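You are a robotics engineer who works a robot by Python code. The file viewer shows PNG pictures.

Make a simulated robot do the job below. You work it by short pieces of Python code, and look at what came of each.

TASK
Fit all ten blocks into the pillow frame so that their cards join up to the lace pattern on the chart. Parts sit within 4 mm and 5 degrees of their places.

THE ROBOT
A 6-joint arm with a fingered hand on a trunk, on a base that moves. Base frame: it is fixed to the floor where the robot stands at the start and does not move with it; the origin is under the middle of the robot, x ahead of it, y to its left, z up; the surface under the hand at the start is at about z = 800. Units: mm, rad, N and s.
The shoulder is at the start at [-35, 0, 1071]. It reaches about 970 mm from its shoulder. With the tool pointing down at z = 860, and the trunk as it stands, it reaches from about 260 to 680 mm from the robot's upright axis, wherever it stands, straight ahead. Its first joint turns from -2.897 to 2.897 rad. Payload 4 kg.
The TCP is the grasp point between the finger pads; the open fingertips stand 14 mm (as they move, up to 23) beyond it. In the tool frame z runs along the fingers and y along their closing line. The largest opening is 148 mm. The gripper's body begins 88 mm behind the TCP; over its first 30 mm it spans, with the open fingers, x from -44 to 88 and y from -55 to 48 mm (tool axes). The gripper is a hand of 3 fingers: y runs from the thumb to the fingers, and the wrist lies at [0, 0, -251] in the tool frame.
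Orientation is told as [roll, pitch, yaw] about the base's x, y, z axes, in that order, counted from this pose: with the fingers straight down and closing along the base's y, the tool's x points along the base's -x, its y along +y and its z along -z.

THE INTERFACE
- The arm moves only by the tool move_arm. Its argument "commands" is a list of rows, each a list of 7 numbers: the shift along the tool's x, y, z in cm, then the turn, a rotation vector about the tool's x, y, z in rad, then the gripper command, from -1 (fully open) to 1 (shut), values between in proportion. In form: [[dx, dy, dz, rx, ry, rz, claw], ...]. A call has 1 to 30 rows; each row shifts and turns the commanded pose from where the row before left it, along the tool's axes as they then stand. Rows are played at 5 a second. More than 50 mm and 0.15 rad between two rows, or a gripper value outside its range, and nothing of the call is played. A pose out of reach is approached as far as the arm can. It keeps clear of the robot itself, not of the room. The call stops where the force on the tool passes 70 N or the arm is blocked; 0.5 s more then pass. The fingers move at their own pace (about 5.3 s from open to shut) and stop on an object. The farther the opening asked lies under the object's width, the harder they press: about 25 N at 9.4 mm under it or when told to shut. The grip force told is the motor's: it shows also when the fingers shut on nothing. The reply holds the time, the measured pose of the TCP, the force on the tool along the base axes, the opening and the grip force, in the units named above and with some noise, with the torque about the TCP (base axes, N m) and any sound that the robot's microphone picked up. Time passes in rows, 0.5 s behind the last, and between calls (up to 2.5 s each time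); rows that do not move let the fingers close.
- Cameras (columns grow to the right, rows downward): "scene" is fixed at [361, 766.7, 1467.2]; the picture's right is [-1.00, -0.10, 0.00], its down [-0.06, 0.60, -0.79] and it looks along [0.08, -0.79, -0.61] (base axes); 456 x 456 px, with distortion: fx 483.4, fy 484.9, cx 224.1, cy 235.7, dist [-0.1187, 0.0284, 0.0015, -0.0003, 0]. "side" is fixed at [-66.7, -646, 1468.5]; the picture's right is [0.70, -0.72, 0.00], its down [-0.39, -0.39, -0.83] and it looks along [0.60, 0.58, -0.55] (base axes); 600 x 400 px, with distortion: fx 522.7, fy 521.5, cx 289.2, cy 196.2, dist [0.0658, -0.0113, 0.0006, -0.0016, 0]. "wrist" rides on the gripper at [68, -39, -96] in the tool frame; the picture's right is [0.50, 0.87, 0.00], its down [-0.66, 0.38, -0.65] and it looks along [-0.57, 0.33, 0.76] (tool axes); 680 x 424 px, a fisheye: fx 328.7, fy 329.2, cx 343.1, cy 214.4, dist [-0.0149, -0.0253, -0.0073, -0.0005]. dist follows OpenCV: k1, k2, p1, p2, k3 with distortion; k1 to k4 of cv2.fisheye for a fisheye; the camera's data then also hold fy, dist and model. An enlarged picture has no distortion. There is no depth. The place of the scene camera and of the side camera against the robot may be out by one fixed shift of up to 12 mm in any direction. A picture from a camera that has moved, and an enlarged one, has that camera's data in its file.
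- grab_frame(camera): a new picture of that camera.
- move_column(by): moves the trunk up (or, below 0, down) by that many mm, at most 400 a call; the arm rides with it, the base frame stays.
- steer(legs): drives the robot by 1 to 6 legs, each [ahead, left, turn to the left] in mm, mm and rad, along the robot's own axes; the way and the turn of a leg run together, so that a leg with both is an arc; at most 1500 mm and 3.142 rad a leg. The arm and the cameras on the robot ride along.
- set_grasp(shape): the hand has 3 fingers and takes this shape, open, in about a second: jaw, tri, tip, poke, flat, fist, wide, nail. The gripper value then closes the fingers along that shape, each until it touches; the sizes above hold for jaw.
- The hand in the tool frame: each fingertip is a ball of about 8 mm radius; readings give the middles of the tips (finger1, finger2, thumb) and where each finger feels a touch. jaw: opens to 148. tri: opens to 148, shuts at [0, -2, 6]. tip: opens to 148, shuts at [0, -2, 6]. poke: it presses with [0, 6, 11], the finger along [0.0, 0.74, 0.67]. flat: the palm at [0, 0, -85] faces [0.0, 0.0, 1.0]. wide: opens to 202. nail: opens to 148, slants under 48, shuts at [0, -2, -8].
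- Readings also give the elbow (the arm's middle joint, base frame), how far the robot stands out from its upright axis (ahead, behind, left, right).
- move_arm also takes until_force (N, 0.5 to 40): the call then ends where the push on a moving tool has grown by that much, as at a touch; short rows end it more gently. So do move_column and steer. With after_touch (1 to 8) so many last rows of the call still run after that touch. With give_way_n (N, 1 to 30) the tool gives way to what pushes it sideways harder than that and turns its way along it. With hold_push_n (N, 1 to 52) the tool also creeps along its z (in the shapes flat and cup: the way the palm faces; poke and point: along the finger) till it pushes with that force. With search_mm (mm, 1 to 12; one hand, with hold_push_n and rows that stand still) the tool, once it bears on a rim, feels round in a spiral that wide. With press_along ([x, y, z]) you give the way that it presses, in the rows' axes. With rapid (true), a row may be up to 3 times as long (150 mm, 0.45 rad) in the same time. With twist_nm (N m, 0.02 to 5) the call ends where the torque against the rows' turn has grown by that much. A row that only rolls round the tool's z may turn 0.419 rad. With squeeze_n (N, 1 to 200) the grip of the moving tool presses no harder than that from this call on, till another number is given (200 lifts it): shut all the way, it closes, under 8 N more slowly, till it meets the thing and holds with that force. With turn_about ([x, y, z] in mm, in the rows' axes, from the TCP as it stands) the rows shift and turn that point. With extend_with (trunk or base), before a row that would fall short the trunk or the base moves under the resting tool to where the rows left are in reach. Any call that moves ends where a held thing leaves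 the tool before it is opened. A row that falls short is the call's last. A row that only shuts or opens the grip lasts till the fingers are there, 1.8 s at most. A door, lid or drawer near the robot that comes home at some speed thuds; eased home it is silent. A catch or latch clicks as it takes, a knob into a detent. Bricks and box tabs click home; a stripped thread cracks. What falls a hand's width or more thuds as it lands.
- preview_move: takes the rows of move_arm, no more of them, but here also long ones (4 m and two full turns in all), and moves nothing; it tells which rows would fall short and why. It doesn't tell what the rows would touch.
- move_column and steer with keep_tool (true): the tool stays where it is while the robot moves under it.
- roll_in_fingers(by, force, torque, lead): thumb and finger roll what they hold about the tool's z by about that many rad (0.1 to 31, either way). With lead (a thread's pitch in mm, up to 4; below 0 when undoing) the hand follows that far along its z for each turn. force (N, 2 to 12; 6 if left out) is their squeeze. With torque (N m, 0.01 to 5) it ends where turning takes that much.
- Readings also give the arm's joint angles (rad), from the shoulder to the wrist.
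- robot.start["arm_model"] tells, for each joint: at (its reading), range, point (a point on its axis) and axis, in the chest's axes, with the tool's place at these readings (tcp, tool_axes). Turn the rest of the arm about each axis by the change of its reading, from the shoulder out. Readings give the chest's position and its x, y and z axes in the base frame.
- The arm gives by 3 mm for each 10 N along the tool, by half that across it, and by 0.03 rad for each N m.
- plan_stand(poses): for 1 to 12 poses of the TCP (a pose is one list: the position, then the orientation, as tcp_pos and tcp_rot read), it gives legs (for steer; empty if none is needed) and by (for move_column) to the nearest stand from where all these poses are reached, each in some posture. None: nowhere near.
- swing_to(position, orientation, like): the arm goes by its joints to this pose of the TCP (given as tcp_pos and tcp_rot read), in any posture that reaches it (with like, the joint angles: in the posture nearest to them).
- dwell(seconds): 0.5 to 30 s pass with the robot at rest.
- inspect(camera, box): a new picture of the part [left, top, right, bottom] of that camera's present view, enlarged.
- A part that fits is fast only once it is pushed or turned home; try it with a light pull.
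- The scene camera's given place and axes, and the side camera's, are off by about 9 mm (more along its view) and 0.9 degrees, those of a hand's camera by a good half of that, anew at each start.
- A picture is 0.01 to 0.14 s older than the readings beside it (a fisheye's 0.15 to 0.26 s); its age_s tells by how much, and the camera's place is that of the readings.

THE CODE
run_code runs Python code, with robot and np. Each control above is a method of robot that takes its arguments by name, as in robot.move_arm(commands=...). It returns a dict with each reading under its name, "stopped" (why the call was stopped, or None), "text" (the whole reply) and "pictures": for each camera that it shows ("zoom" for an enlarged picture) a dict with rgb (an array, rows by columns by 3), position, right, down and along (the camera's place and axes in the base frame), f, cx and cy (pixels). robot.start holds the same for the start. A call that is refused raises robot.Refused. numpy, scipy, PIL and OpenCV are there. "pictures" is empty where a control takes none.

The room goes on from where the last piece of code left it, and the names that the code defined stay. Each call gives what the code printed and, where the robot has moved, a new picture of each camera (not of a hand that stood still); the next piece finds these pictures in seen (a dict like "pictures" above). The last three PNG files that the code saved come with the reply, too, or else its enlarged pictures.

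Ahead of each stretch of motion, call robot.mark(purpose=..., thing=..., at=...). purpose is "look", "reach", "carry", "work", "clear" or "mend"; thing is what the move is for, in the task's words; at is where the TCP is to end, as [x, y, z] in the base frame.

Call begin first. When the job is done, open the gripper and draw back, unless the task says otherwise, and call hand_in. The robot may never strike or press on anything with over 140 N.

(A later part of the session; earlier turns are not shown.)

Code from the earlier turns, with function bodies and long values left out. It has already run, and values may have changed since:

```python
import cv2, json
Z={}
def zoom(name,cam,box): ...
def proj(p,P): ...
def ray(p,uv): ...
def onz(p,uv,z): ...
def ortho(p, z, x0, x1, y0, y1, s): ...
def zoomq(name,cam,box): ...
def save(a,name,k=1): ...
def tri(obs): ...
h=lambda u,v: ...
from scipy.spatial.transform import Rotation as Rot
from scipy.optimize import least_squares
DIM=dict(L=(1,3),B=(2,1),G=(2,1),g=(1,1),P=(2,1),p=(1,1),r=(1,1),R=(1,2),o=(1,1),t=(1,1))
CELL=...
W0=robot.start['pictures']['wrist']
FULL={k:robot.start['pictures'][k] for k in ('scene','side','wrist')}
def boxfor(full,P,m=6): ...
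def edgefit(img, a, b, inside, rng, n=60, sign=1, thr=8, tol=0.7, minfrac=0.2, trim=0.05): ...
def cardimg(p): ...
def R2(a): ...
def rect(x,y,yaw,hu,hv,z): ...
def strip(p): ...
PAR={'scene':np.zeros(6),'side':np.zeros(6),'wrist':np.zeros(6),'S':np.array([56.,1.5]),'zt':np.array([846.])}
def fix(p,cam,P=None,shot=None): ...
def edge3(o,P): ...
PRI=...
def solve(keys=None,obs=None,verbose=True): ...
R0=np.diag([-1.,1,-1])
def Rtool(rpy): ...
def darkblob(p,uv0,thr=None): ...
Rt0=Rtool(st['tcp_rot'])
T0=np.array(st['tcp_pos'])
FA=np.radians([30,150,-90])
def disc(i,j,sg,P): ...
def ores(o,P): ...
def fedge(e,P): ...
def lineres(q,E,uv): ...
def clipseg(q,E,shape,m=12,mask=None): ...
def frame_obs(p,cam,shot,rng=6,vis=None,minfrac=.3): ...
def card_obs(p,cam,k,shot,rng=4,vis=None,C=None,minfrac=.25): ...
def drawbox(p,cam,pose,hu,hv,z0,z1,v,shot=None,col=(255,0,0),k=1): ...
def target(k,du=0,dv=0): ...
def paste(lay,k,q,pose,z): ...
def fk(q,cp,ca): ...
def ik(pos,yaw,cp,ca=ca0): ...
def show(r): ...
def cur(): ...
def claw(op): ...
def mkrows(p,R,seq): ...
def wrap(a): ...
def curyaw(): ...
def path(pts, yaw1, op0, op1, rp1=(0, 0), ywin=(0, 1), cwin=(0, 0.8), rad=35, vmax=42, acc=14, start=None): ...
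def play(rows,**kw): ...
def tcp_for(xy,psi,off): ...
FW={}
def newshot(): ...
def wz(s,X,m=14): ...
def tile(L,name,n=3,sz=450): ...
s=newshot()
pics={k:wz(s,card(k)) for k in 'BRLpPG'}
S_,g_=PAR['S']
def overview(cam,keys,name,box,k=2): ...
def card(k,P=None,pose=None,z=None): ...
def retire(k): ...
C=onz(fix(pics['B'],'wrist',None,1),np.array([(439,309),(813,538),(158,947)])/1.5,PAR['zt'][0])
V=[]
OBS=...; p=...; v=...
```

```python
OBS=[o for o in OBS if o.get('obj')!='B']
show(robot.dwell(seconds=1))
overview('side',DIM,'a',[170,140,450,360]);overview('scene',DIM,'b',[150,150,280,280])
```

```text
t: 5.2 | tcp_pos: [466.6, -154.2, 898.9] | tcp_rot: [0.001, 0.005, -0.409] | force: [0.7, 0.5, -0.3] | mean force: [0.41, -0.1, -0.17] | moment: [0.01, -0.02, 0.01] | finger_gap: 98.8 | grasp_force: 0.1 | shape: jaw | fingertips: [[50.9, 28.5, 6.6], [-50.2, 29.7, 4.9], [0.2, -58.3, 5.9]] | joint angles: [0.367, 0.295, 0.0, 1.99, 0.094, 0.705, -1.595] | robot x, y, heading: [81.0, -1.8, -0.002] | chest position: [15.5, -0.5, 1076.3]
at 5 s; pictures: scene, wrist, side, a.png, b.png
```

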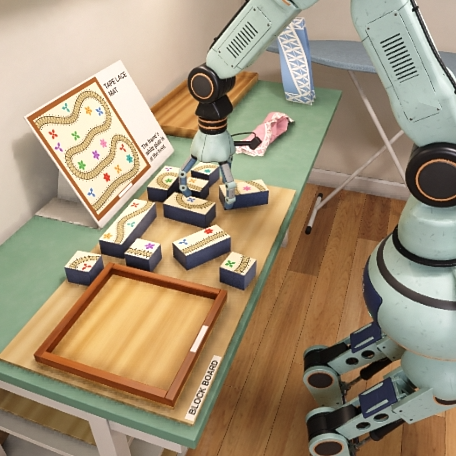

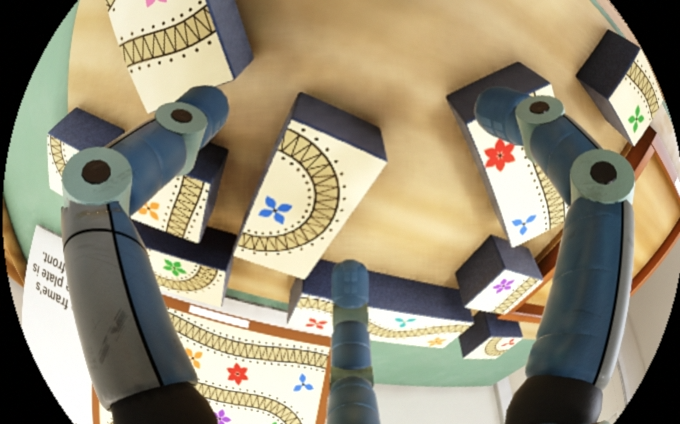

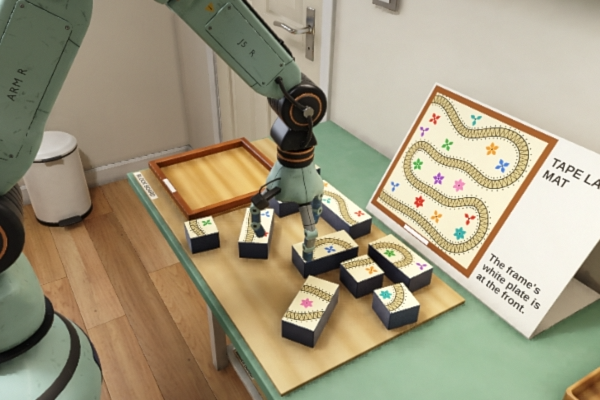

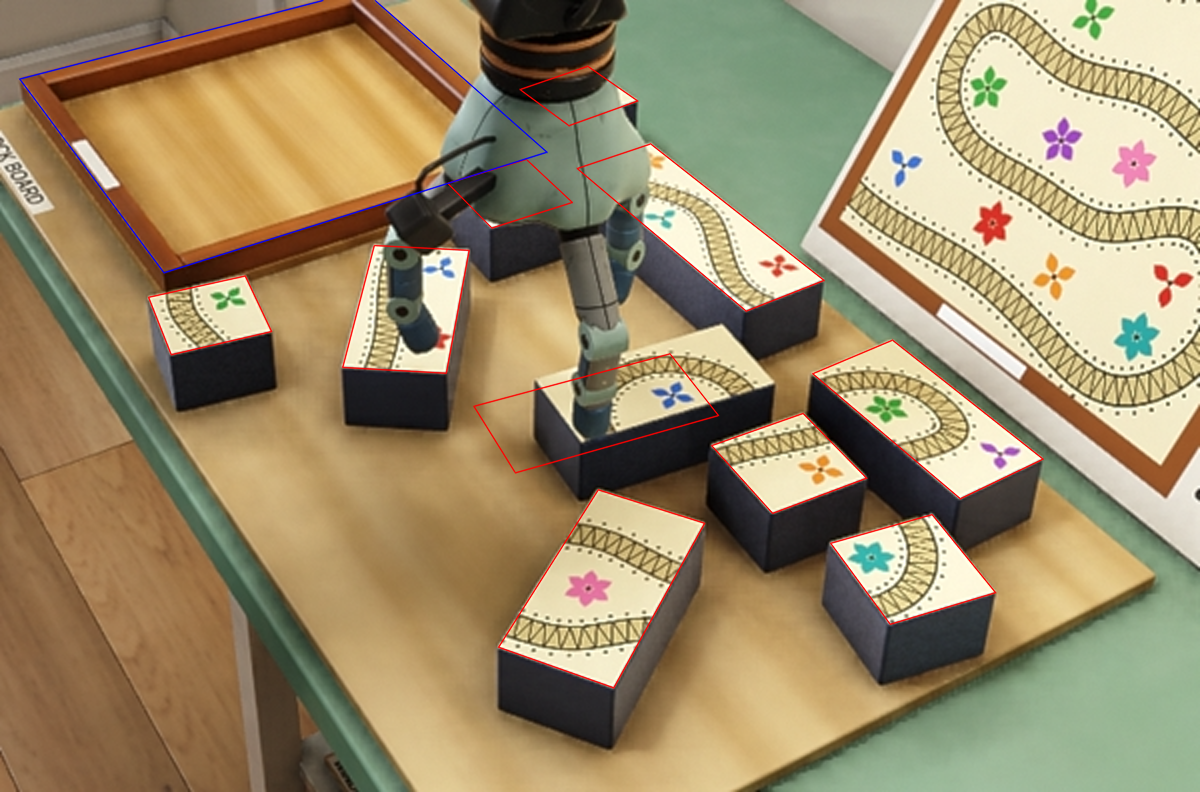

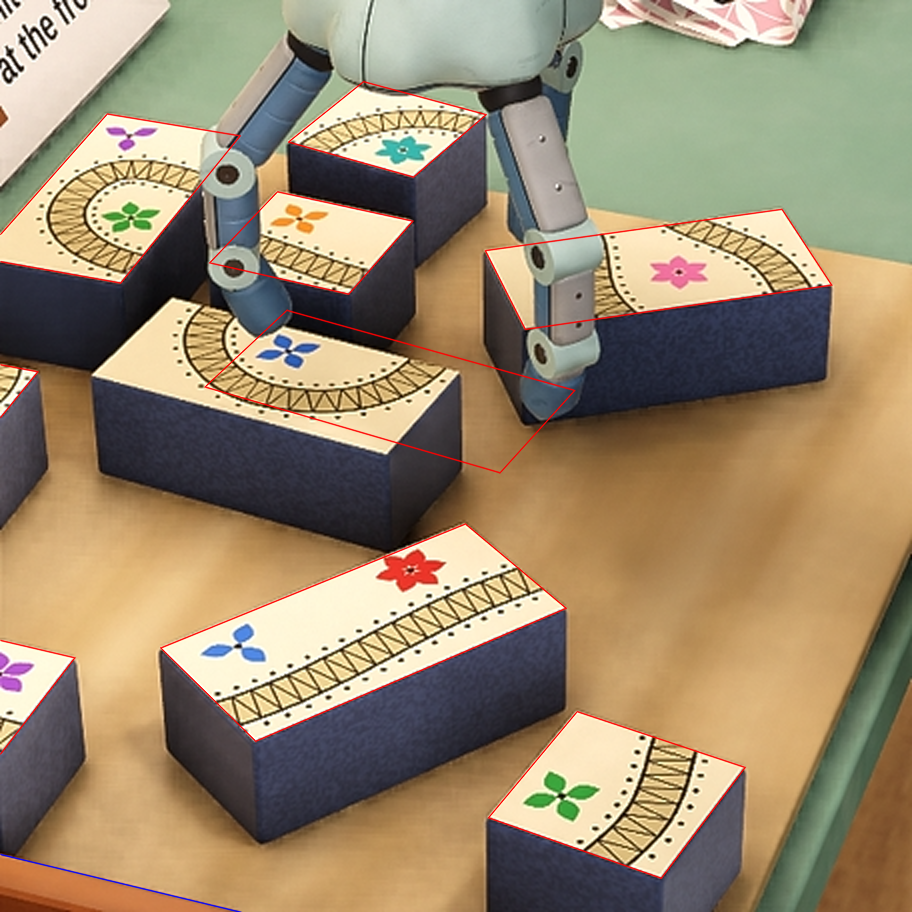

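```python
C=onz(fix(Z['ov'],'scene'),[h(461,373),h(389,455),h(92,376),h(172,297)],PAR['zt'][0])
PAR['B']=np.r_[C.mean(0)[:2],np.arctan2(*(C[0]-C[3])[1::-1])];print(PAR['B'])
s=newshot();V=[]
for cam,k in (('wrist','B'),('scene','B'),('side','B'),('wrist','P'),('wrist','p'),('wrist','R')):
    p=wz(s,card(k)) if cam=='wrist' else zoomq('x',cam,boxfor(fix(FULL[cam],cam),card(k)))
    if (cam,k)==('wrist','B'): pB=p
    v=p['rgb'].copy();OBS+=card_obs(p,cam,k,s,7,v);V.append(v)
solve();tile(V,'a')
def bdist(k,X,pose=None):
    # distance of xy points to block body
    x,y,a=PAR[k] if pose is None else pose;S=PAR['S'][0];hh=(np.array(DIM[k[0]])*S-1.1)/2
    d=np.abs((np.atleast_2d(X)[:,:2]-[x,y])@R2(a))-hh
    return np.linalg.norm(np.maximum(d,0),axis=1)+np.minimum(d.max(1),0)
def tipsat(xy,psi,r): return np.r_[xy,0]+(r*np.c_[np.cos(FA),np.sin(FA),[0,0,0]])@Rtool([0,0,psi]).T
def clearance(xy,psi,r,keys):
    T=tipsat(xy,psi,r)
    for k in keys:
        d=bdist(k,T)-8
        if d.min()<40: print('  tip gaps to',k,d.round(1))
psi=PAR['B'][2]-np.pi;clearance(tcp_for(PAR['B'][:2],psi,(0,-11.9)),psi,58,DIM)
S_,g_=PAR['S'];v=cv2.resize(pB['rgb'],None,fx=2,fy=2,interpolation=cv2.INTER_CUBIC)
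drawbox(pB,'wrist',PAR['B'],S_-.5,S_/2-.5,PAR['zt'][0]-38.3,PAR['zt'][0]-.3,v,shot=s,k=2);save(v,'b')
```

```text
[ 526.52661915 -174.91254709    2.77012079]
n 203 median 0.32 >4: []
scene [-11.3814   0.8625   2.2584   0.0099   0.0151   0.012 ] +- [1.284 0.51  1.449 0.    0.001 0.001]
side [ 7.1089  5.6796  0.7348 -0.0045  0.0038 -0.0043] +- [1.183 0.372 1.188 0.    0.001 0.001]
wrist [-2.8662  5.3383  5.9983 -0.0119  0.0039  0.0016] +- [0.212 0.318 0.369 0.001 0.001 0.001]
S [56.6514  2.5165] +- [0.094 0.047]
zt [848.8809] +- [0.5]
L [653.406  -95.5544   2.8992] +- [0.55  0.54  0.002]
B [ 526.9515 -174.9445    2.7803] +- [0.425 0.367 0.002]
G [ 602.0498 -289.0112   -1.8129] +- [0.633 0.529 0.002]
g [401.1445  33.7662  -0.4156] +- [0.228 0.299 0.002]
P [ 402.6606 -253.251     0.3398] +- [0.392 0.33  0.002]
p [599.5657   2.4921  -1.8463] +- [0.452 0.501 0.002]
r [711.7903  51.0935  -0.194 ] +- [0.621 0.692 0.002]
R [481.4174 -37.3809  -0.8794] +- [0.29  0.319 0.002]
o [ 525.8656 -261.6724   -1.8928] +- [0.514 0.425 0.002]
t [ 507.9426 -346.2619    1.1405] +- [0.602 0.496 0.002]
J [ 66.7266 -47.9195   9.3557  78.3999 -15.894    8.5138] +- [0.182 0.374 0.384 0.206 0.395 0.41 ]
F [573.9039 189.6065  -0.2597] +- [0.526 0.646 0.002]
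Fd [127.5    113.6351 834.5819 816.9229   1.3441] +- [0.21  0.202 0.525 0.549 0.168]
('shot', 0) [0.306  0.1824 0.0125 0.0008 0.     0.0024] +- [0.253 0.268 0.27  0.001 0.001 0.001]
('shot', 1) [-0.309   0.064  -0.044  -0.0006 -0.     -0.0014] +- [0.231 0.246 0.257 0.001 0.001 0.001]
dz [0.] +- [99.504]
B0 [ 461.9017 -165.5998    2.7329] +- [0.34  0.293 0.002]
('shot', 2) [-0.2518 -0.0752  0.0497 -0.0001  0.0003 -0.001 ] +- [0.232 0.248 0.258 0.001 0.001 0.001]
  tip gaps to L [112.9  13.2  98.6]
  tip gaps to B [ 5.1  5.1 10.3]
  tip gaps to R [ 35.3 122.6 127.1]
  tip gaps to o [100.5  85.7   0.8]
at 5 s; pictures: a.png, b.png
```

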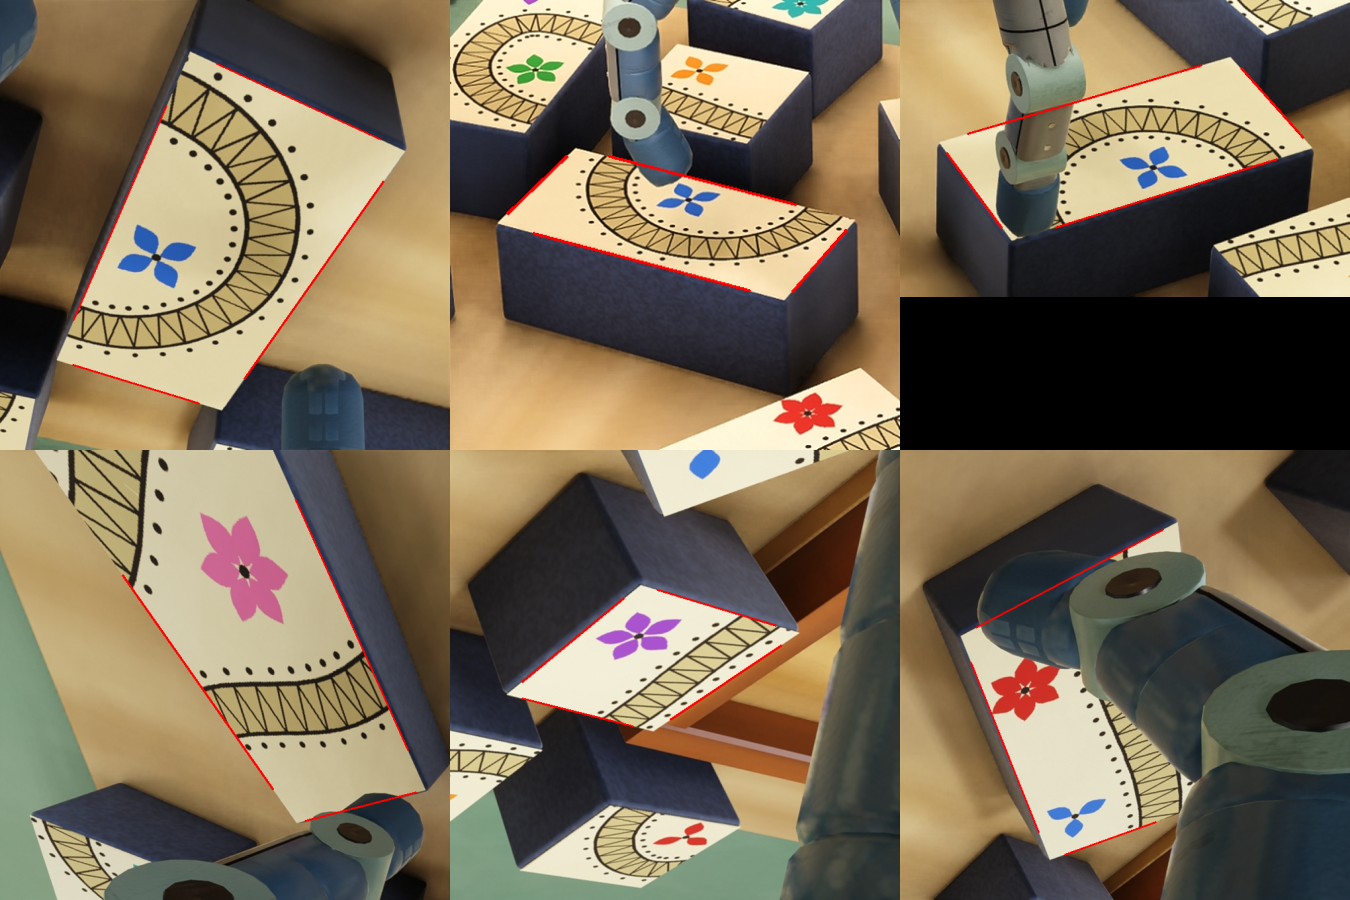

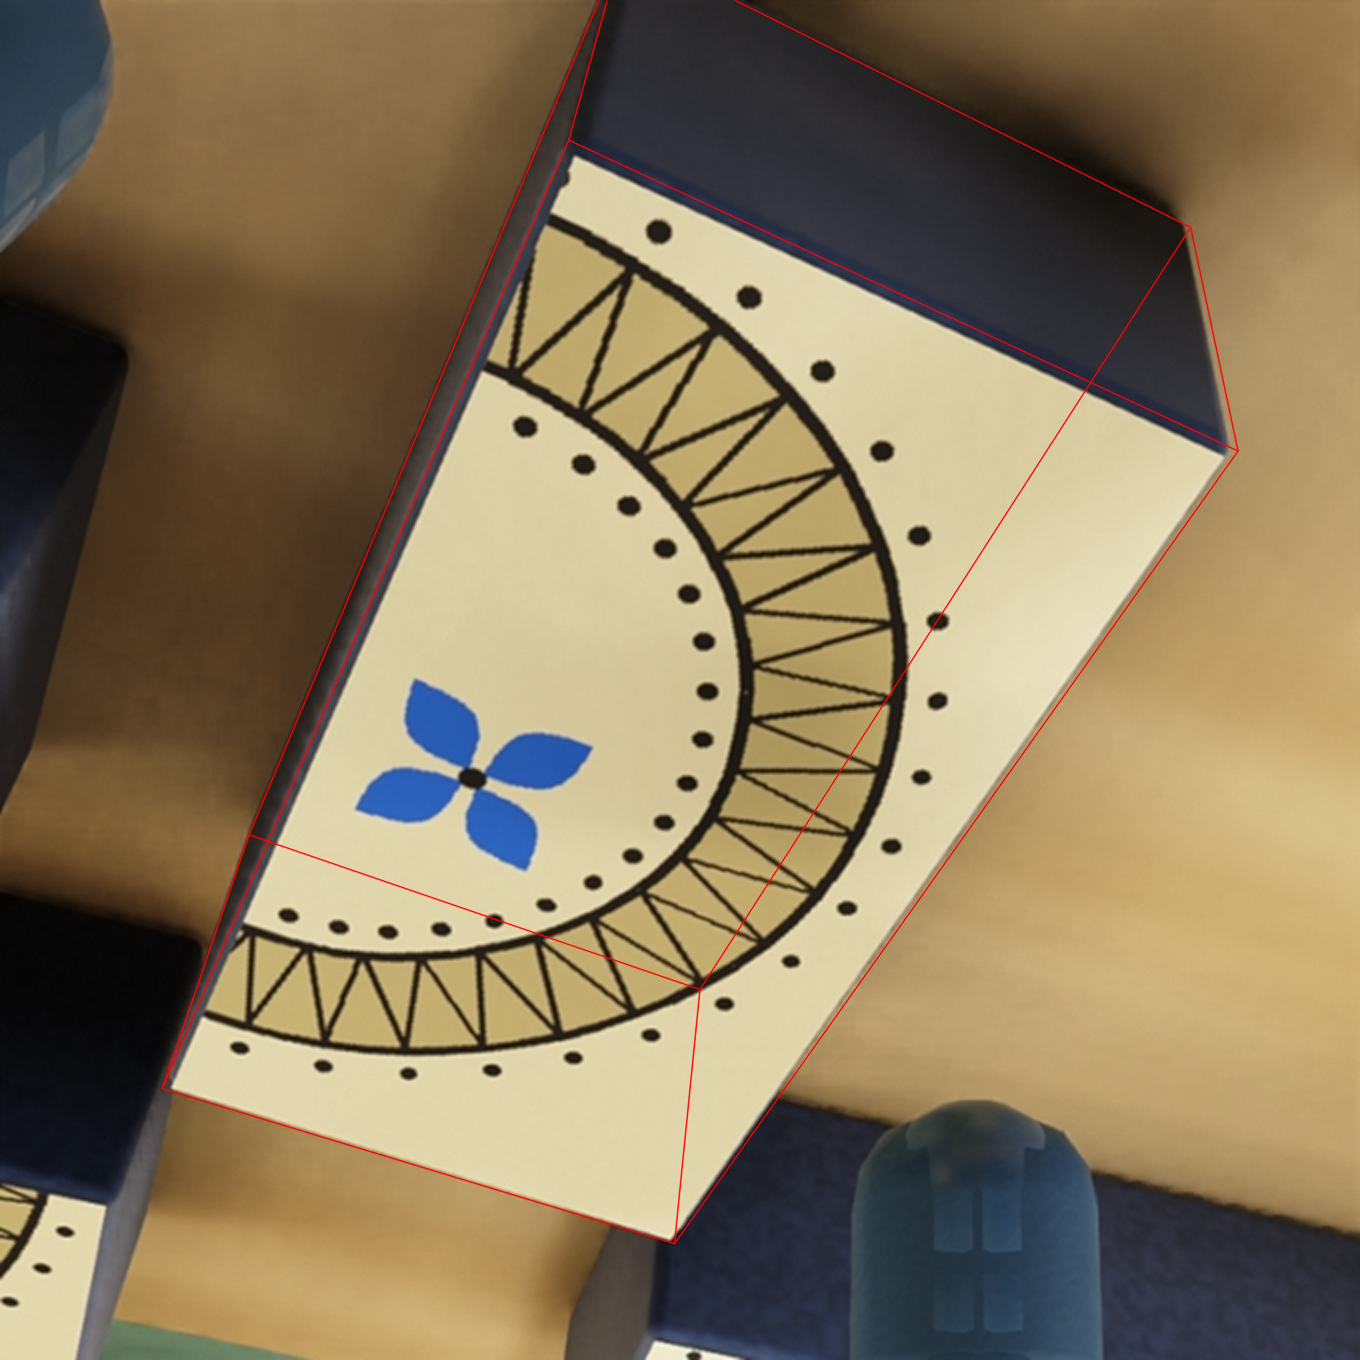

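```python
q=fix(FW[s],'wrist',None,s);T,Rt=cur()
for uv in ((181,115),(96,171)):
    o_=Rt.T@(q['position']-T);d=Rt.T@ray(q,uv)[0];print(o_+d*(8.7-o_[0])/d[0])
psi=PAR['B'][2]-np.pi;g=np.r_[tcp_for(PAR['B'][:2],psi,(0,-12.6)),872]
robot.mark(purpose='reach',thing='block with the blue flower',at=[float(g[0]),float(g[1]),847.5])
rows=path([g+[0,0,20],g],psi,100,87);print(len(rows),g,psi)
r=play(rows);clearance(cur()[0][:2],curyaw(),51.5,DIM)
```

```text
[  8.7        -60.20165429 -14.45360003]
[  8.7        -68.20208072 -47.54758353]
5 [ 531.40540373 -163.15796473  872.        ] -0.3612920646847395
t: 6.5 | tcp_pos: [530.9, -162.8, 873.9] | tcp_rot: [0.001, -0.003, -0.364] | force: [0.4, 0.8, -0.2] | moment: [-0.01, 0.02, 0.02] | finger_gap: 86.5 | grasp_force: 0.2 | shape: jaw | fingertips: [[44.6, 25.9, 6.3], [-43.5, 26.5, 5.4], [-0.5, -51.1, 6.7]] | joint angles: [0.333, 0.463, 0.0, 1.772, 0.082, 0.744, -1.595] | joints allow a turn about the tool's z of: [4.538, -1.396] | robot x, y, heading: [81.0, -1.8, -0.002] | chest position: [15.5, -0.5, 1076.3]
  tip gaps to L [108.2  19.6  93.8]
  tip gaps to B [2.9 2.6 3. ]
  tip gaps to o [96.1 83.5  8.2]
at 7 s; pictures: scene, wrist, side
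```

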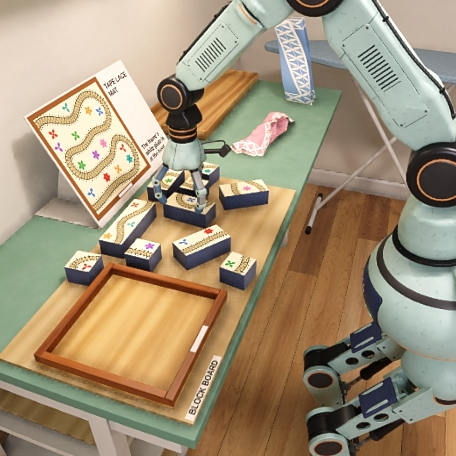

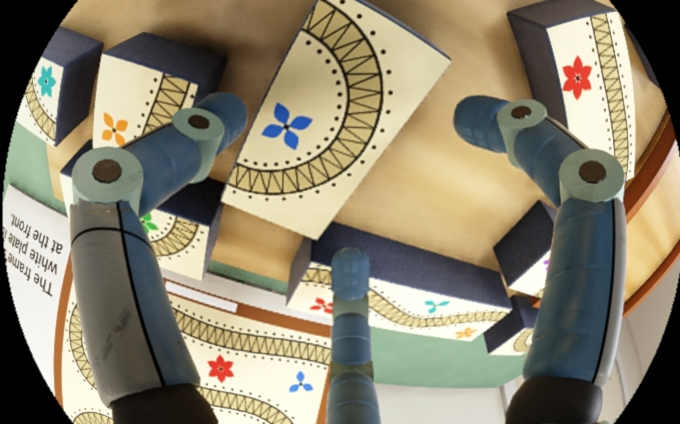

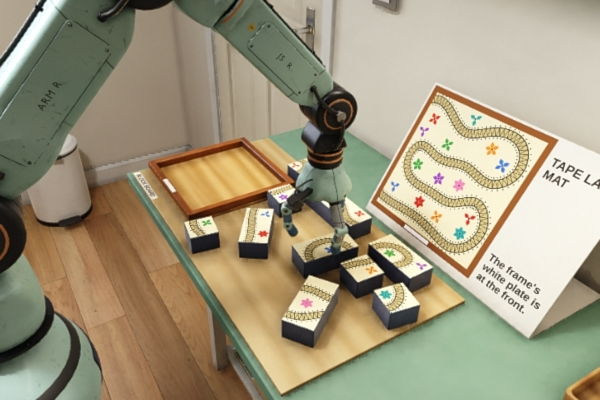

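```python
def look(keys,frame=[],rng=7,full=True,name='a',verbose=False):
    global OBS
    s=newshot();P_={k:wz(s,card(k)) for k in keys};PF=[wz(s,np.atleast_2d(X),m=60) for X in frame]
    for rg in (rng*2,4):
        OBS=[o for o in OBS if o['shot']!=s];V=[]
        for k,p in P_.items():
            v=p['rgb'].copy();OBS+=card_obs(p,'wrist',k,s,rg,v);V.append(v)
        for p in PF:
            v=p['rgb'].copy();OBS+=frame_obs(p,'wrist',s,rg,v);V.append(v)
        solve([('shot',s)],[o for o in OBS if o['shot']==s],verbose=False)
    if full: solve(verbose=verbose)
    print('shot',s,PAR['shot',s].round(4));tile(V,name);return s,P_
s,_=look('BLoR')
psi=PAR['B'][2]-np.pi;g=np.r_[tcp_for(PAR['B'][:2],psi,(0,-12.3)),PAR['zt'][0]-2.5];print(g,PAR['zt'],PAR['S'],PAR['wrist'])
T=tipsat(cur()[0][:2]+PAR['shot',s][:2],curyaw(),51.5);d=bdist('B',T)-8;print(d)
if d.min()>1.5:
    r=play(path([g],psi,87,87),until_force=5)
    if not r['stopped']:
        r=play([[0,0,0,0,0,0,1]]*2,squeeze_n=12)
```

```text
n 15 median 0.54 >4: [('wrist', 'R', 3, 3, 26.6)]
n 14 median 0.4 >4: []
n 217 median 0.34 >4: []
shot 3 [ 0.1346  0.5499  1.9204 -0.0008  0.0013 -0.0002]
[ 531.9860111  -164.04850315  845.36213147] [847.86213147] [56.88964525  2.53839614] [-2.9013351   5.66822304  5.58340161 -0.01103338  0.00311426  0.00229156]
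[3.5616792  3.43657316 1.96115259]
t: 8.2 | tcp_pos: [533.1, -164.6, 844.7] | tcp_rot: [0.001, -0.005, -0.364] | force: [0.3, -0.2, 0.4] | moment: [-0.02, -0.04, 0.01] | finger_gap: 86.6 | grasp_force: 0.1 | shape: jaw | fingertips: [[44.6, 25.9, 6.3], [-45.1, 26.0, 5.8], [-0.5, -51.1, 6.7]] | joint angles: [0.333, 0.518, 0.0, 1.775, 0.087, 0.686, -1.604] | joints allow a turn about the tool's z of: [4.538, -1.396] | robot x, y, heading: [81.0, -1.8, -0.002] | chest position: [15.4, -0.5, 1076.3]
t: 10.1 | tcp_pos: [533.1, -164.5, 844.5] | tcp_rot: [0.001, -0.005, -0.364] | force: [-0.6, 0.2, 0.4] | mean force: [-0.07, -0.11, 0.19] | moment: [0.01, 0.04, 0.03] | finger_gap: 65.7 | grasp_force: 12.2 | shape: jaw | fingertips: [[27.3, 18.9, 3.3], [-25.3, 18.9, 3.8], [0.6, -47.2, 5.4]] | touch: [[27.0, 14.1, 3.8], [-24.3, 13.8, 4.6], [-0.2, -42.2, 6.5]] | joint angles: [0.333, 0.518, 0.0, 1.775, 0.087, 0.686, -1.604] | joints allow a turn about the tool's z of: [4.538, -1.396] | robot x, y, heading: [81.0, -1.8, -0.002] | chest position: [15.5, -0.5, 1076.3]
at 10 s; pictures: scene, wrist, side, a.png
```

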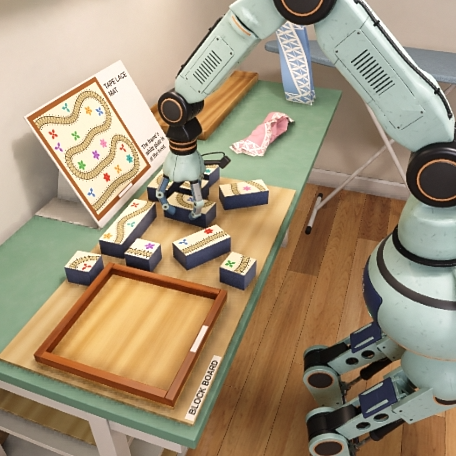

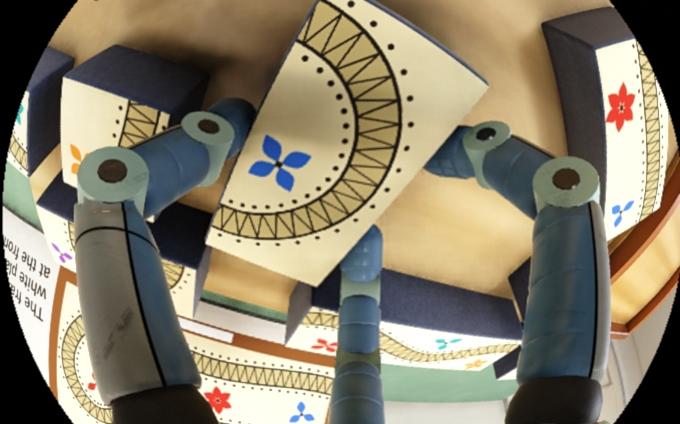

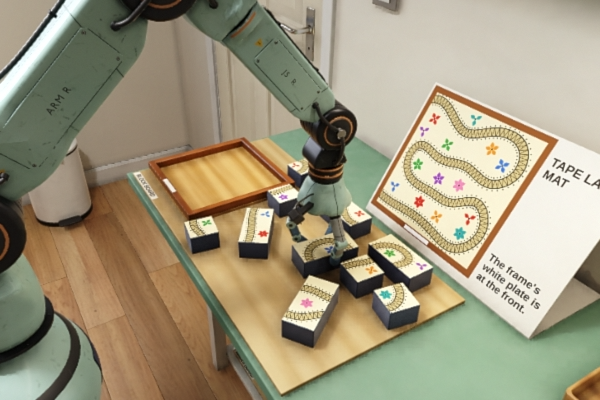

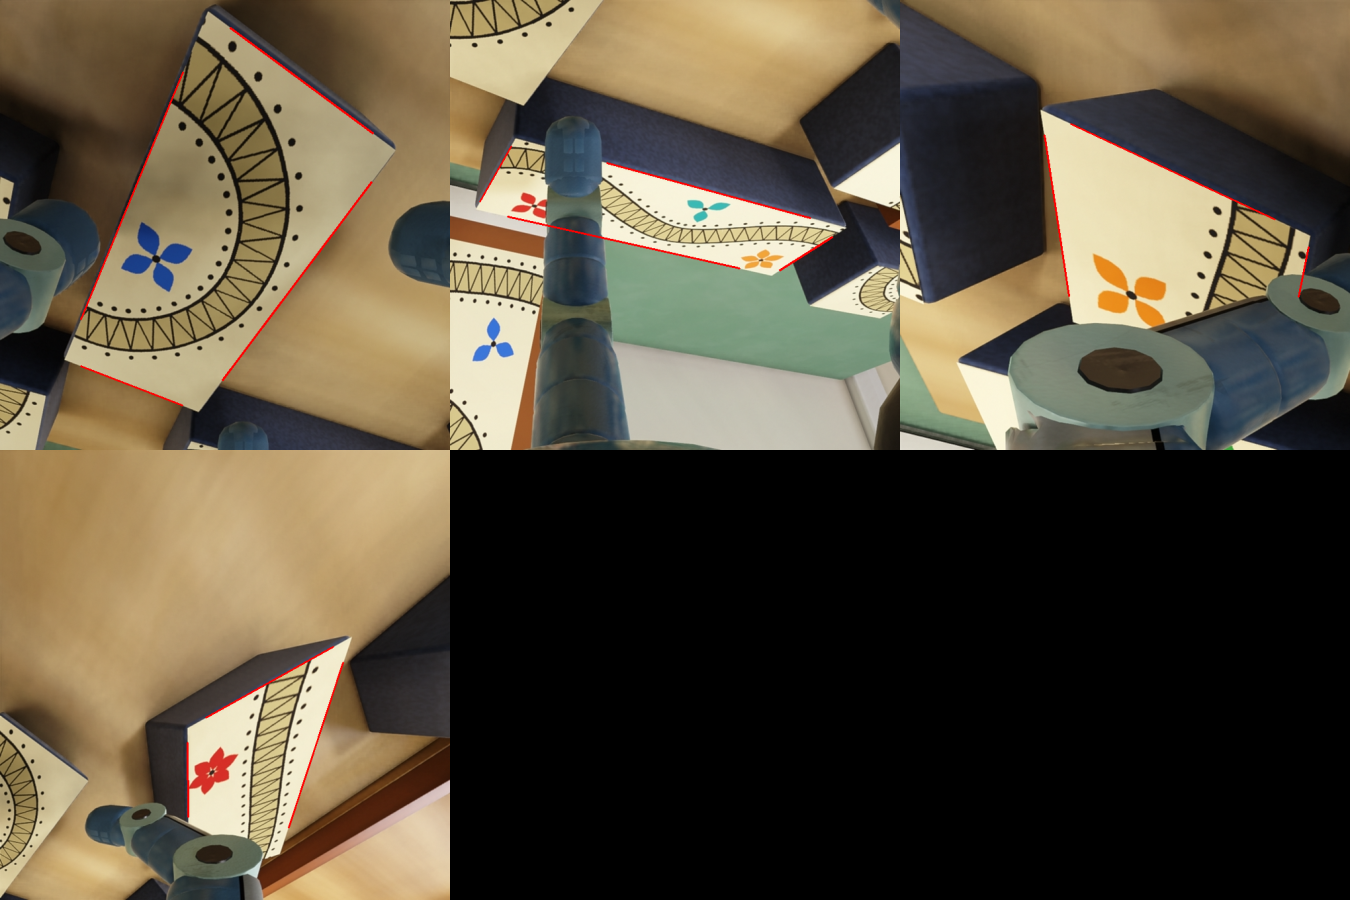

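```python
for s_ in (1,3): PRI['shot',s_]=np.array([3,3,5,.01,.01,.01])
solve(verbose=False);print(PAR['zt'],PAR['S'],PAR['wrist'])
def local_card(k):
    S,g=PAR['S'];return rect(0,0,0,(DIM[k][0]*S-g)/2,(DIM[k][1]*S-g)/2,0)
def fit6(k,views,x0,rngs=(25,10,4),name=None):
    # views: list of (p,cam,shot); x0=[x,y,z,roll,pitch,yaw] of the card centre
    x=np.array(x0,float);Lc=local_card(k);W=lambda x:Lc@Rot.from_euler('xyz',x[3:]).as_matrix().T+x[:3]
    for rg in rngs:
        ob=[];V=[]
        for p,cam,s in views:
            v=p['rgb'].copy();ob+=card_obs(p,cam,k,s,rg if cam=='wrist' else max(3,rg*.6),v,C=W(x),minfrac=.3);V.append(v)
        Q=[fix(o['p'],o['cam'],None,o['shot']) for o in ob]
        f=lambda y:np.concatenate([lineres(q,W(y)[[o['e'],(o['e']+1)%4]],o['uv'])/.5 for q,o in zip(Q,ob)]+[(y-x0)/[5,5,3,.03,.03,.1]])
        x=least_squares(f,x,loss='soft_l1',f_scale=3,x_scale=[1,1,1,.01,.01,.01]).x
        x=least_squares(f,x,loss='cauchy',f_scale=2,x_scale=[1,1,1,.01,.01,.01]).x
    print(k,'fit',x[:3].round(2),np.degrees(x[3:]).round(2),'edges',''.join(o['cam'][:2]+str(o['e'])+' ' for o in ob),'res',np.abs(f(x)[:-6]).max().round(1))
    if name: tile(V,name,sz=600 if len(V)<3 else 450)
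    return x
def toolpose(s):
    # tool pose belonging to wrist shot s (with that shot's correction)
    p=FW[s];Rc=np.c_[p['right'],p['down'],p['along']];d=PAR['shot',s]
    Rc=cv2.Rodrigues(d[3:])[0]@Rc;R=Rot.from_matrix(Rc@RCT.T).as_matrix();return p['position']+d[:3]-R@PCT,R
RCT=Rt0.T@np.c_[W0['right'],W0['down'],W0['along']];PCT=Rt0.T@(W0['position']-T0);print(RCT,PCT)
s,_=look('LRo',name='b');print(toolpose(s)[0],Rot.from_matrix(toolpose(s)[1]@R0).as_euler('xyz'))
x0=np.r_[PAR['B'][:2],PAR['zt'],0,0,PAR['B'][2]];print(x0,np.degrees(x0[5]))
x=fit6('B',[(wz(s,card('B')),'wrist',s)],x0,name='a')
def inhand(x,s):
    T,R=toolpose(s);return R.T@(x[:3]-T),R.T@Rot.from_euler('xyz',x[3:]).as_matrix()
IH=inhand(x,s);print(IH)
```

```text
n 217 median 0.3 >4: []
[848.95232274] [56.63781939  2.52282675] [-2.92941968  5.41119969  6.06468895 -0.0117947   0.00435662  0.00159564]
[[ 0.49886695 -0.65562187 -0.56677502]
 [ 0.86669983  0.37910902  0.32450978]
 [ 0.0021667  -0.65302122  0.75732489]] [ 67.75996611 -39.97175997 -96.04001977]
n 11 median 0.25 >4: []
n 11 median 0.29 >4: []
n 228 median 0.3 >4: []
shot 4 [-0.4992  0.1488 -0.2121 -0.0011  0.0005 -0.0007]
[ 532.98059089 -163.20743673  844.12574438] [ 0.00196384 -0.00440102 -0.36158443]
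[ 527.0352061  -175.03851156  848.75635675    0.            0.            2.77983504] 159.27281533275396
B fit [ 526.39 -175.49  849.24] [ -0.97  -0.03 159.04] edges wr0 wr1 wr2 wr3  res 0.2
(array([  1.79691771, -13.81202044,  -5.15358052]), array([[ 0.99997905,  0.00433565, -0.00480577],
       [ 0.00426334, -0.99987907, -0.01495525],
       [-0.00487003,  0.01493445, -0.99987661]]))
at 10 s; pictures: b.png, a.png
```

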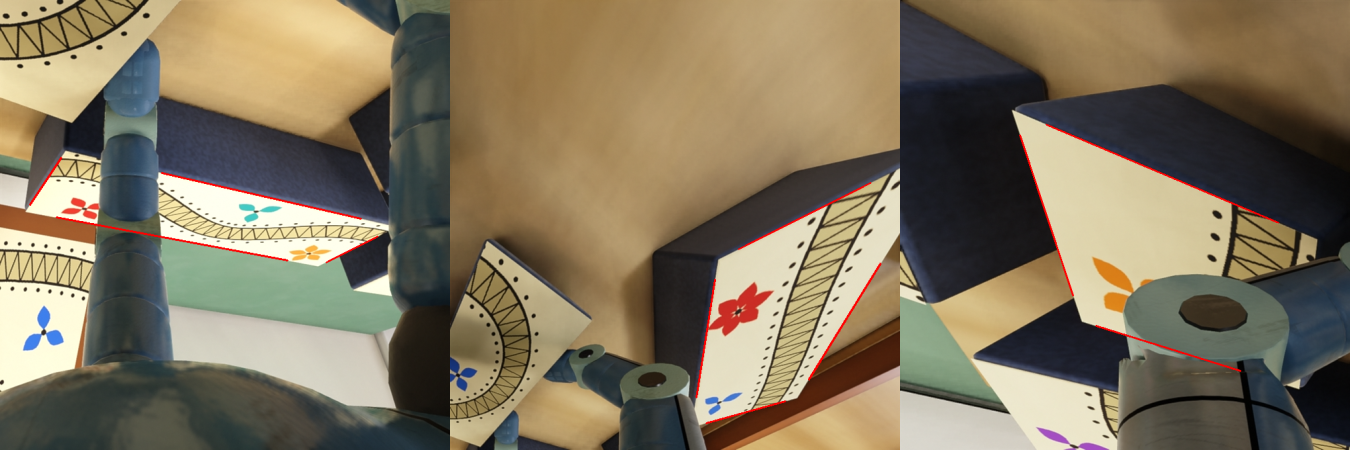

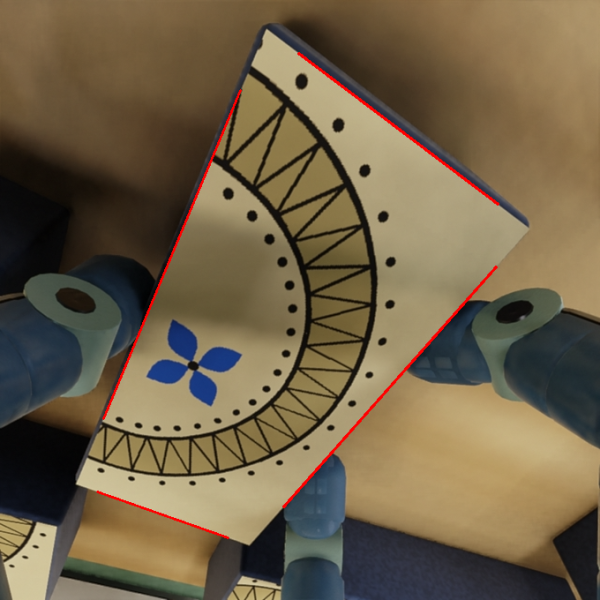

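```python
PCT=np.array([67.9,-39.2,-96.]);RCT=Rot.from_matrix(RCT).as_matrix()
NAME=dict(L='long block with red, teal and orange flowers',B='block with the blue flower',G='block with the green and purple flowers',g='small block with the green flower',P='block with the pink flower',p='small block with the purple flower',r='small block with the red flower',R='block with the blue and red flowers',o='small block with the orange flower',t='small block with the teal flower')
def target(k,du=0,dv=0):
    F=PAR['F'];return np.r_[F[:2]+R2(F[2])@(np.array(CELL[k])*PAR['S'][0]+[du,dv]),F[2]]
def tool_for(pose,z,IH,near):
    Rb=Rot.from_euler('z',pose[2]).as_matrix();R=Rb@IH[1].T;T=np.r_[pose[:2],z]-R@IH[0]
    e=Rot.from_matrix(R@R0).as_euler('xyz');return T,near+wrap(e[2]-near),e[:2]
def still(c,n=1): return [[0,0,0,0,0,0,float(c)]]*n
def mark(purpose,k,at): robot.mark(purpose=purpose,thing=NAME[k],at=[round(float(x),1) for x in at])
def relF(x,k=None):
    F=PAR['F'];d=R2(F[2]).T@(np.array(x[:2])-F[:2])-(np.array(CELL[k])*PAR['S'][0] if k else 0)
    return np.r_[d,np.degrees(wrap(x[-1]-F[2]))].round(2)
T,yw,rp=tool_for(target('B'),881,IH,-3.4);print(T,yw,rp)
mark('carry','B',T-[0,0,26]);p0=toolpose(s)[0]
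rows=path([p0+[0,0,72],[T[0],T[1],p0[2]+72],T],yw,0,0,rp,ywin=(.13,.88),rad=25,start=toolpose(s));print(len(rows))
r=play(rows+still(1,min(2,30-len(rows))))
```

```text
[601.76998407  80.0962239  875.64912872] -3.3971311811871643 [-0.01495598 -0.00480579]
26
t: 15.8 | tcp_pos: [601.0, 81.3, 874.5] | tcp_rot: [-0.008, -0.009, 2.892] | force: [-1.1, -0.1, -1.4] | mean force: [0.06, -0.19, -0.35] | moment: [0.0, -0.04, 0.04] | finger_gap: 67.3 | grasp_force: 12.2 | shape: jaw | fingertips: [[27.2, 18.9, 4.5], [-25.2, 17.9, 2.8], [0.1, -48.7, 6.6]] | touch: [[27.2, 12.3, 4.7], [-24.9, 11.9, 4.1], [0.3, -44.0, 6.5]] | joint angles: [-0.143, 0.56, 0.0, 1.562, -0.017, 0.853, 1.976] | joints allow a turn about the tool's z of: [1.047, -4.887] | robot x, y, heading: [81.0, -1.8, -0.002] | chest position: [15.5, -0.5, 1076.3]
at 16 s; pictures: scene, wrist, side
```

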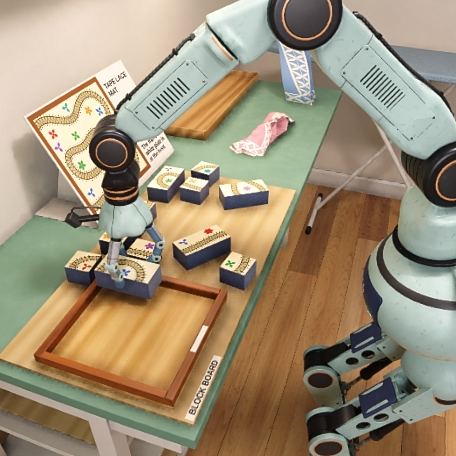

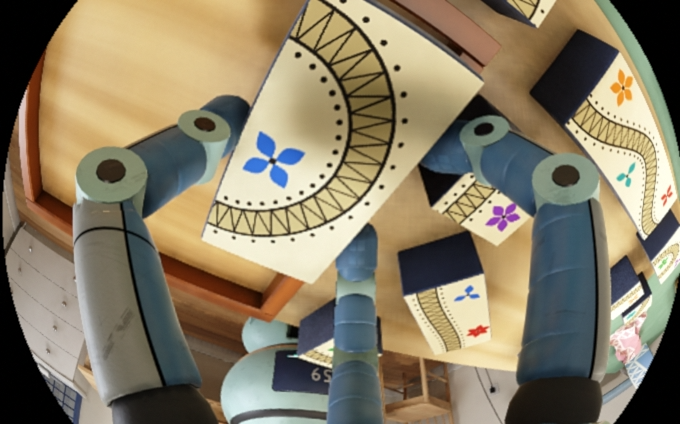

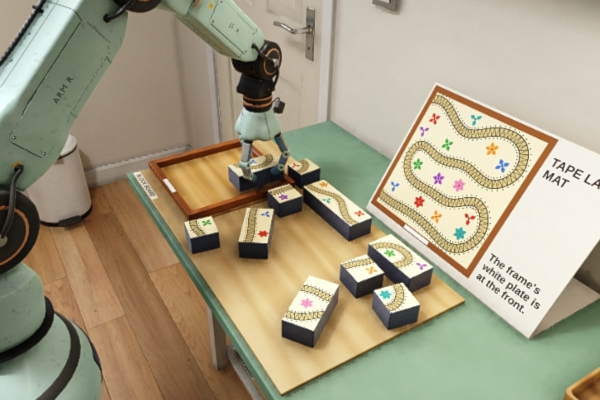

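```python
def fpt(u,v): return np.r_[PAR['F'][:2]+R2(PAR['F'][2])@[u,v],828]
s,_=look('LRp',frame=[fpt(-115,-100),fpt(-115,0),fpt(120,-110)],name='b');print(PAR['zt'],PAR['S'],PAR['wrist'],PAR['F'],PAR['Fd'])
def held(k,s,IH,cams=('scene','side'),name='a'):
    T,R=toolpose(s);x0=np.r_[T+R@IH[0],Rot.from_matrix(R@IH[1]).as_euler('xyz')]
    W=lambda x:local_card(k)@Rot.from_euler('xyz',x[3:]).as_matrix().T+x[:3]
    views=[(wz(s,W(x0)),'wrist',s)];x=fit6(k,views,x0,name=name);print(' wrist only',relF(x,k))
    if cams:
        views+=[(zoomq('x',c,boxfor(fix(FULL[c],c),W(x))),c,None) for c in cams]
        x=fit6(k,views,x,rngs=(8,4),name=name);print(' all',relF(x,k))
    b=x[:3]-38*Rot.from_euler('xyz',x[3:]).as_matrix()[:,2];print(' bottom',relF(np.r_[b,x[5]],k),b[2].round(1))
    return x,inhand(x,s)
x,IH=held('B',s,IH);print(IH)
```

```text
n 9 median 1.47 >4: [('wrist', 'L', 1, 5, 11.6), ('wrist', 'R', 3, 5, 8.1)]
n 8 median 1.26 >4: []
n 236 median 0.32 >4: []
shot 5 [-0.4564  0.7244 -0.543   0.0018 -0.0011  0.0005]
[848.85454965] [56.65497318  2.52554064] [-3.05105056  5.08781643  5.94671673 -0.01117719  0.001648    0.0035947 ] [574.91181668 188.43890266  -0.26343075] [127.52436709 113.61050667 834.52028402 816.93219495   1.33929227]
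B fit [605.82  94.96 878.71] [ -0.7   -0.34 -14.78] edges wr0 wr1 wr2 wr3  res 0.2
 wrist only [-2.47  2.78  0.31]
B fit [605.85  95.03 878.86] [ -0.83  -0.34 -14.8 ] edges wr0 wr1 wr2 wr3 sc0 sc2 si0 si1 si2 si3  res 4.8
 all [-2.47  2.85  0.3 ]
 bottom [-2.24  2.3   0.3 ] 840.9
(array([  1.91144218, -15.89916403,  -4.88114351]), array([[ 0.99987548,  0.00797474, -0.01361735],
       [ 0.00765886, -0.99970397, -0.02309352],
       [-0.01379749,  0.02298635, -0.99964056]]))
at 16 s; pictures: b.png, a.png
```

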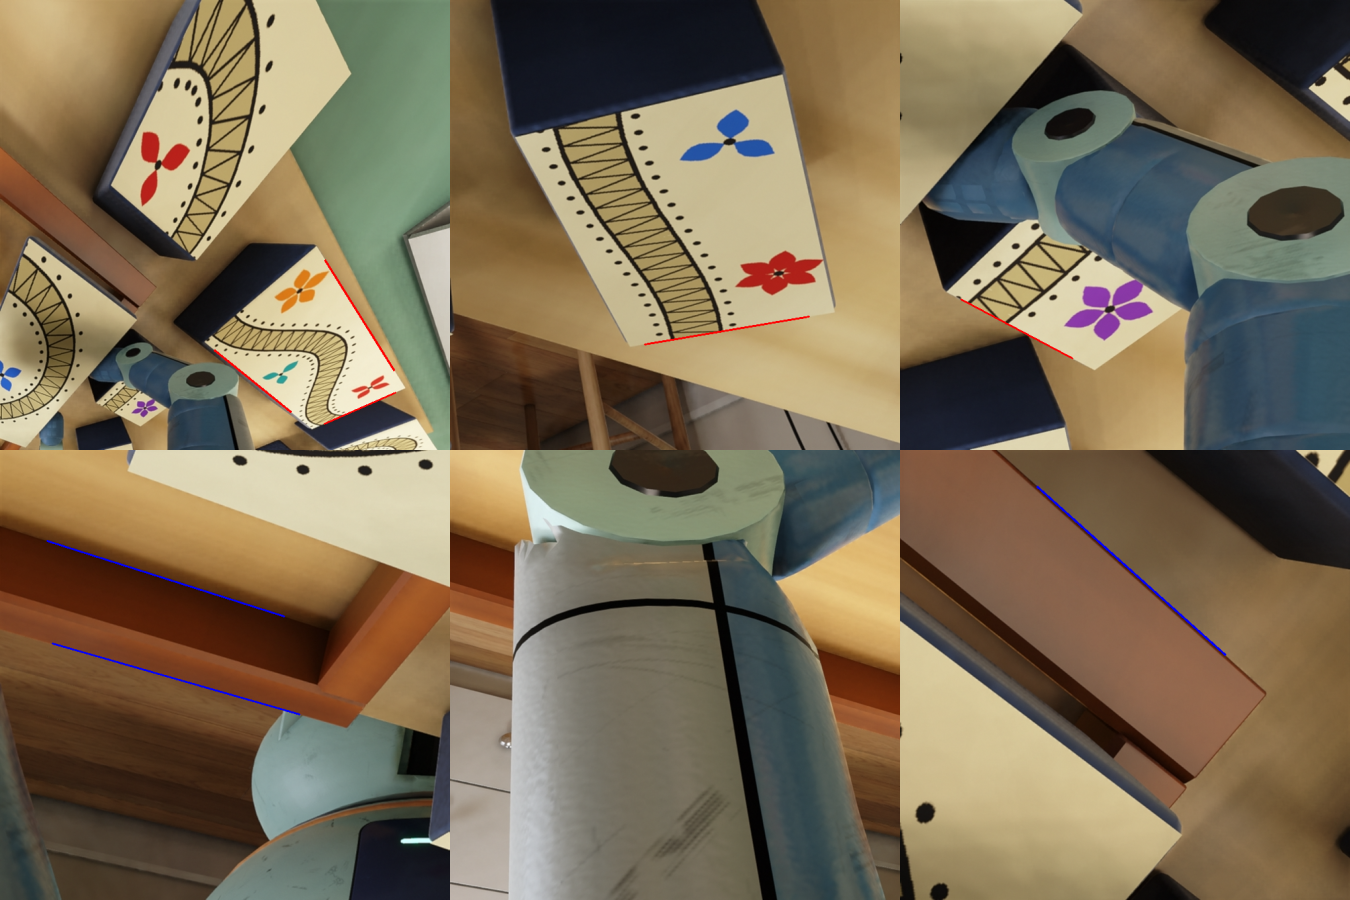

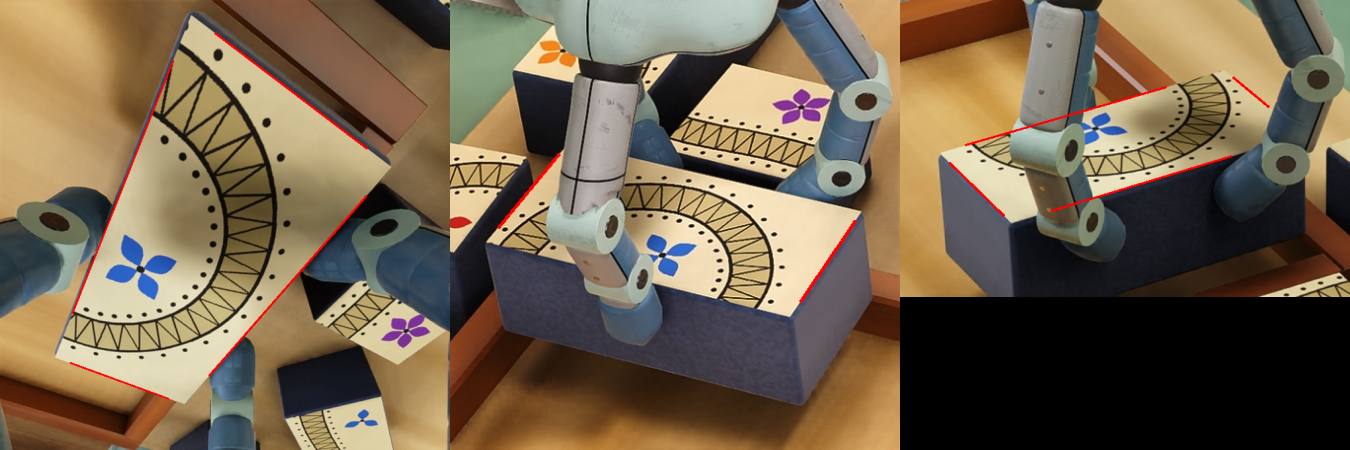

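```python
def look(keys,frame=[],rngs=(16,8,4),full=True,name='b',verbose=False,s=None):
    global OBS
    s=s or newshot();P_={k:wz(s,card(k)) for k in keys};PF=[wz(s,np.atleast_2d(X),m=70) for X in frame]
    for rg in rngs:
        OBS=[o for o in OBS if not(o['shot']==s and o['cam']=='wrist')];V=[]
        for k,p in P_.items():
            v=p['rgb'].copy();OBS+=card_obs(p,'wrist',k,s,rg,v);V.append(v)
        for p in PF:
            v=p['rgb'].copy();OBS+=frame_obs(p,'wrist',s,rg,v);V.append(v)
        solve([('shot',s)],[o for o in OBS if o['shot']==s],verbose=False)
    if full: solve(verbose=verbose)
    print('shot',s,PAR['shot',s].round(4));tile(V,name,n=4,sz=340);return s,P_
s,_=look('LRpr',frame=[fpt(-115,-100),fpt(120,-110),fpt(-100,115)],s=5);print(PAR['zt'],PAR['S'],PAR['wrist'],PAR['F'],PAR['Fd'])
for i in range(6): print(PAR['shot',i].round(4))
x,IH=held('B',s,IH);print(IH)
```

```text
n 24 median 0.41 >4: [('wrist', 'F', (0, 2), 5, 9.5), ('wrist', 'F', (0, 3), 5, 21.1)]
n 24 median 0.45 >4: [('wrist', 'F', (0, 2), 5, 9.6)]
n 24 median 0.46 >4: []
n 252 median 0.31 >4: []
shot 5 [-0.3918  1.0571 -0.6961  0.0003  0.0001  0.0004]
[849.17257571] [56.5848644   2.52632191] [-3.14961005  4.82487374  5.74086751 -0.01180853  0.0008671   0.00512041] [574.98056335 187.50035492  -0.26550923] [127.36524844 113.4381348  834.83546681 817.29961255   1.36205259]
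[0.4132 0.6653 0.0016 0.0009 0.     0.0015]
[-0.4907 -0.1674  0.1622 -0.0008 -0.0004 -0.0025]
[-0.4015 -0.3182  0.2394 -0.0002 -0.     -0.002 ]
[-0.5569  0.4994  3.2956 -0.0013  0.0023 -0.0011]
[-0.9374 -0.3202  0.1655 -0.0015  0.0005 -0.0013]
[-0.3918  1.0571 -0.6961  0.0003  0.0001  0.0004]
B fit [606.09  95.42 878.78] [ -0.85  -0.27 -14.88] edges wr0 wr1 wr2 wr3  res 0.2
 wrist only [-2.41  4.19  0.33]
B fit [606.12  95.43 878.94] [ -0.81  -0.35 -14.86] edges wr0 wr1 wr2 wr3 sc0 sc1 sc2 sc3 si0 si1 si2 si3  res 0.9
 all [-2.37  4.21  0.35]
 bottom [-2.14  3.68  0.35] 840.9
(array([  2.18123458, -16.16713879,  -5.02346486]), array([[ 0.99985291,  0.00903597, -0.01457741],
       [ 0.0087299 , -0.99974293, -0.02092496],
       [-0.01476274,  0.02079462, -0.99967477]]))
at 16 s; pictures: b.png, a.png
```

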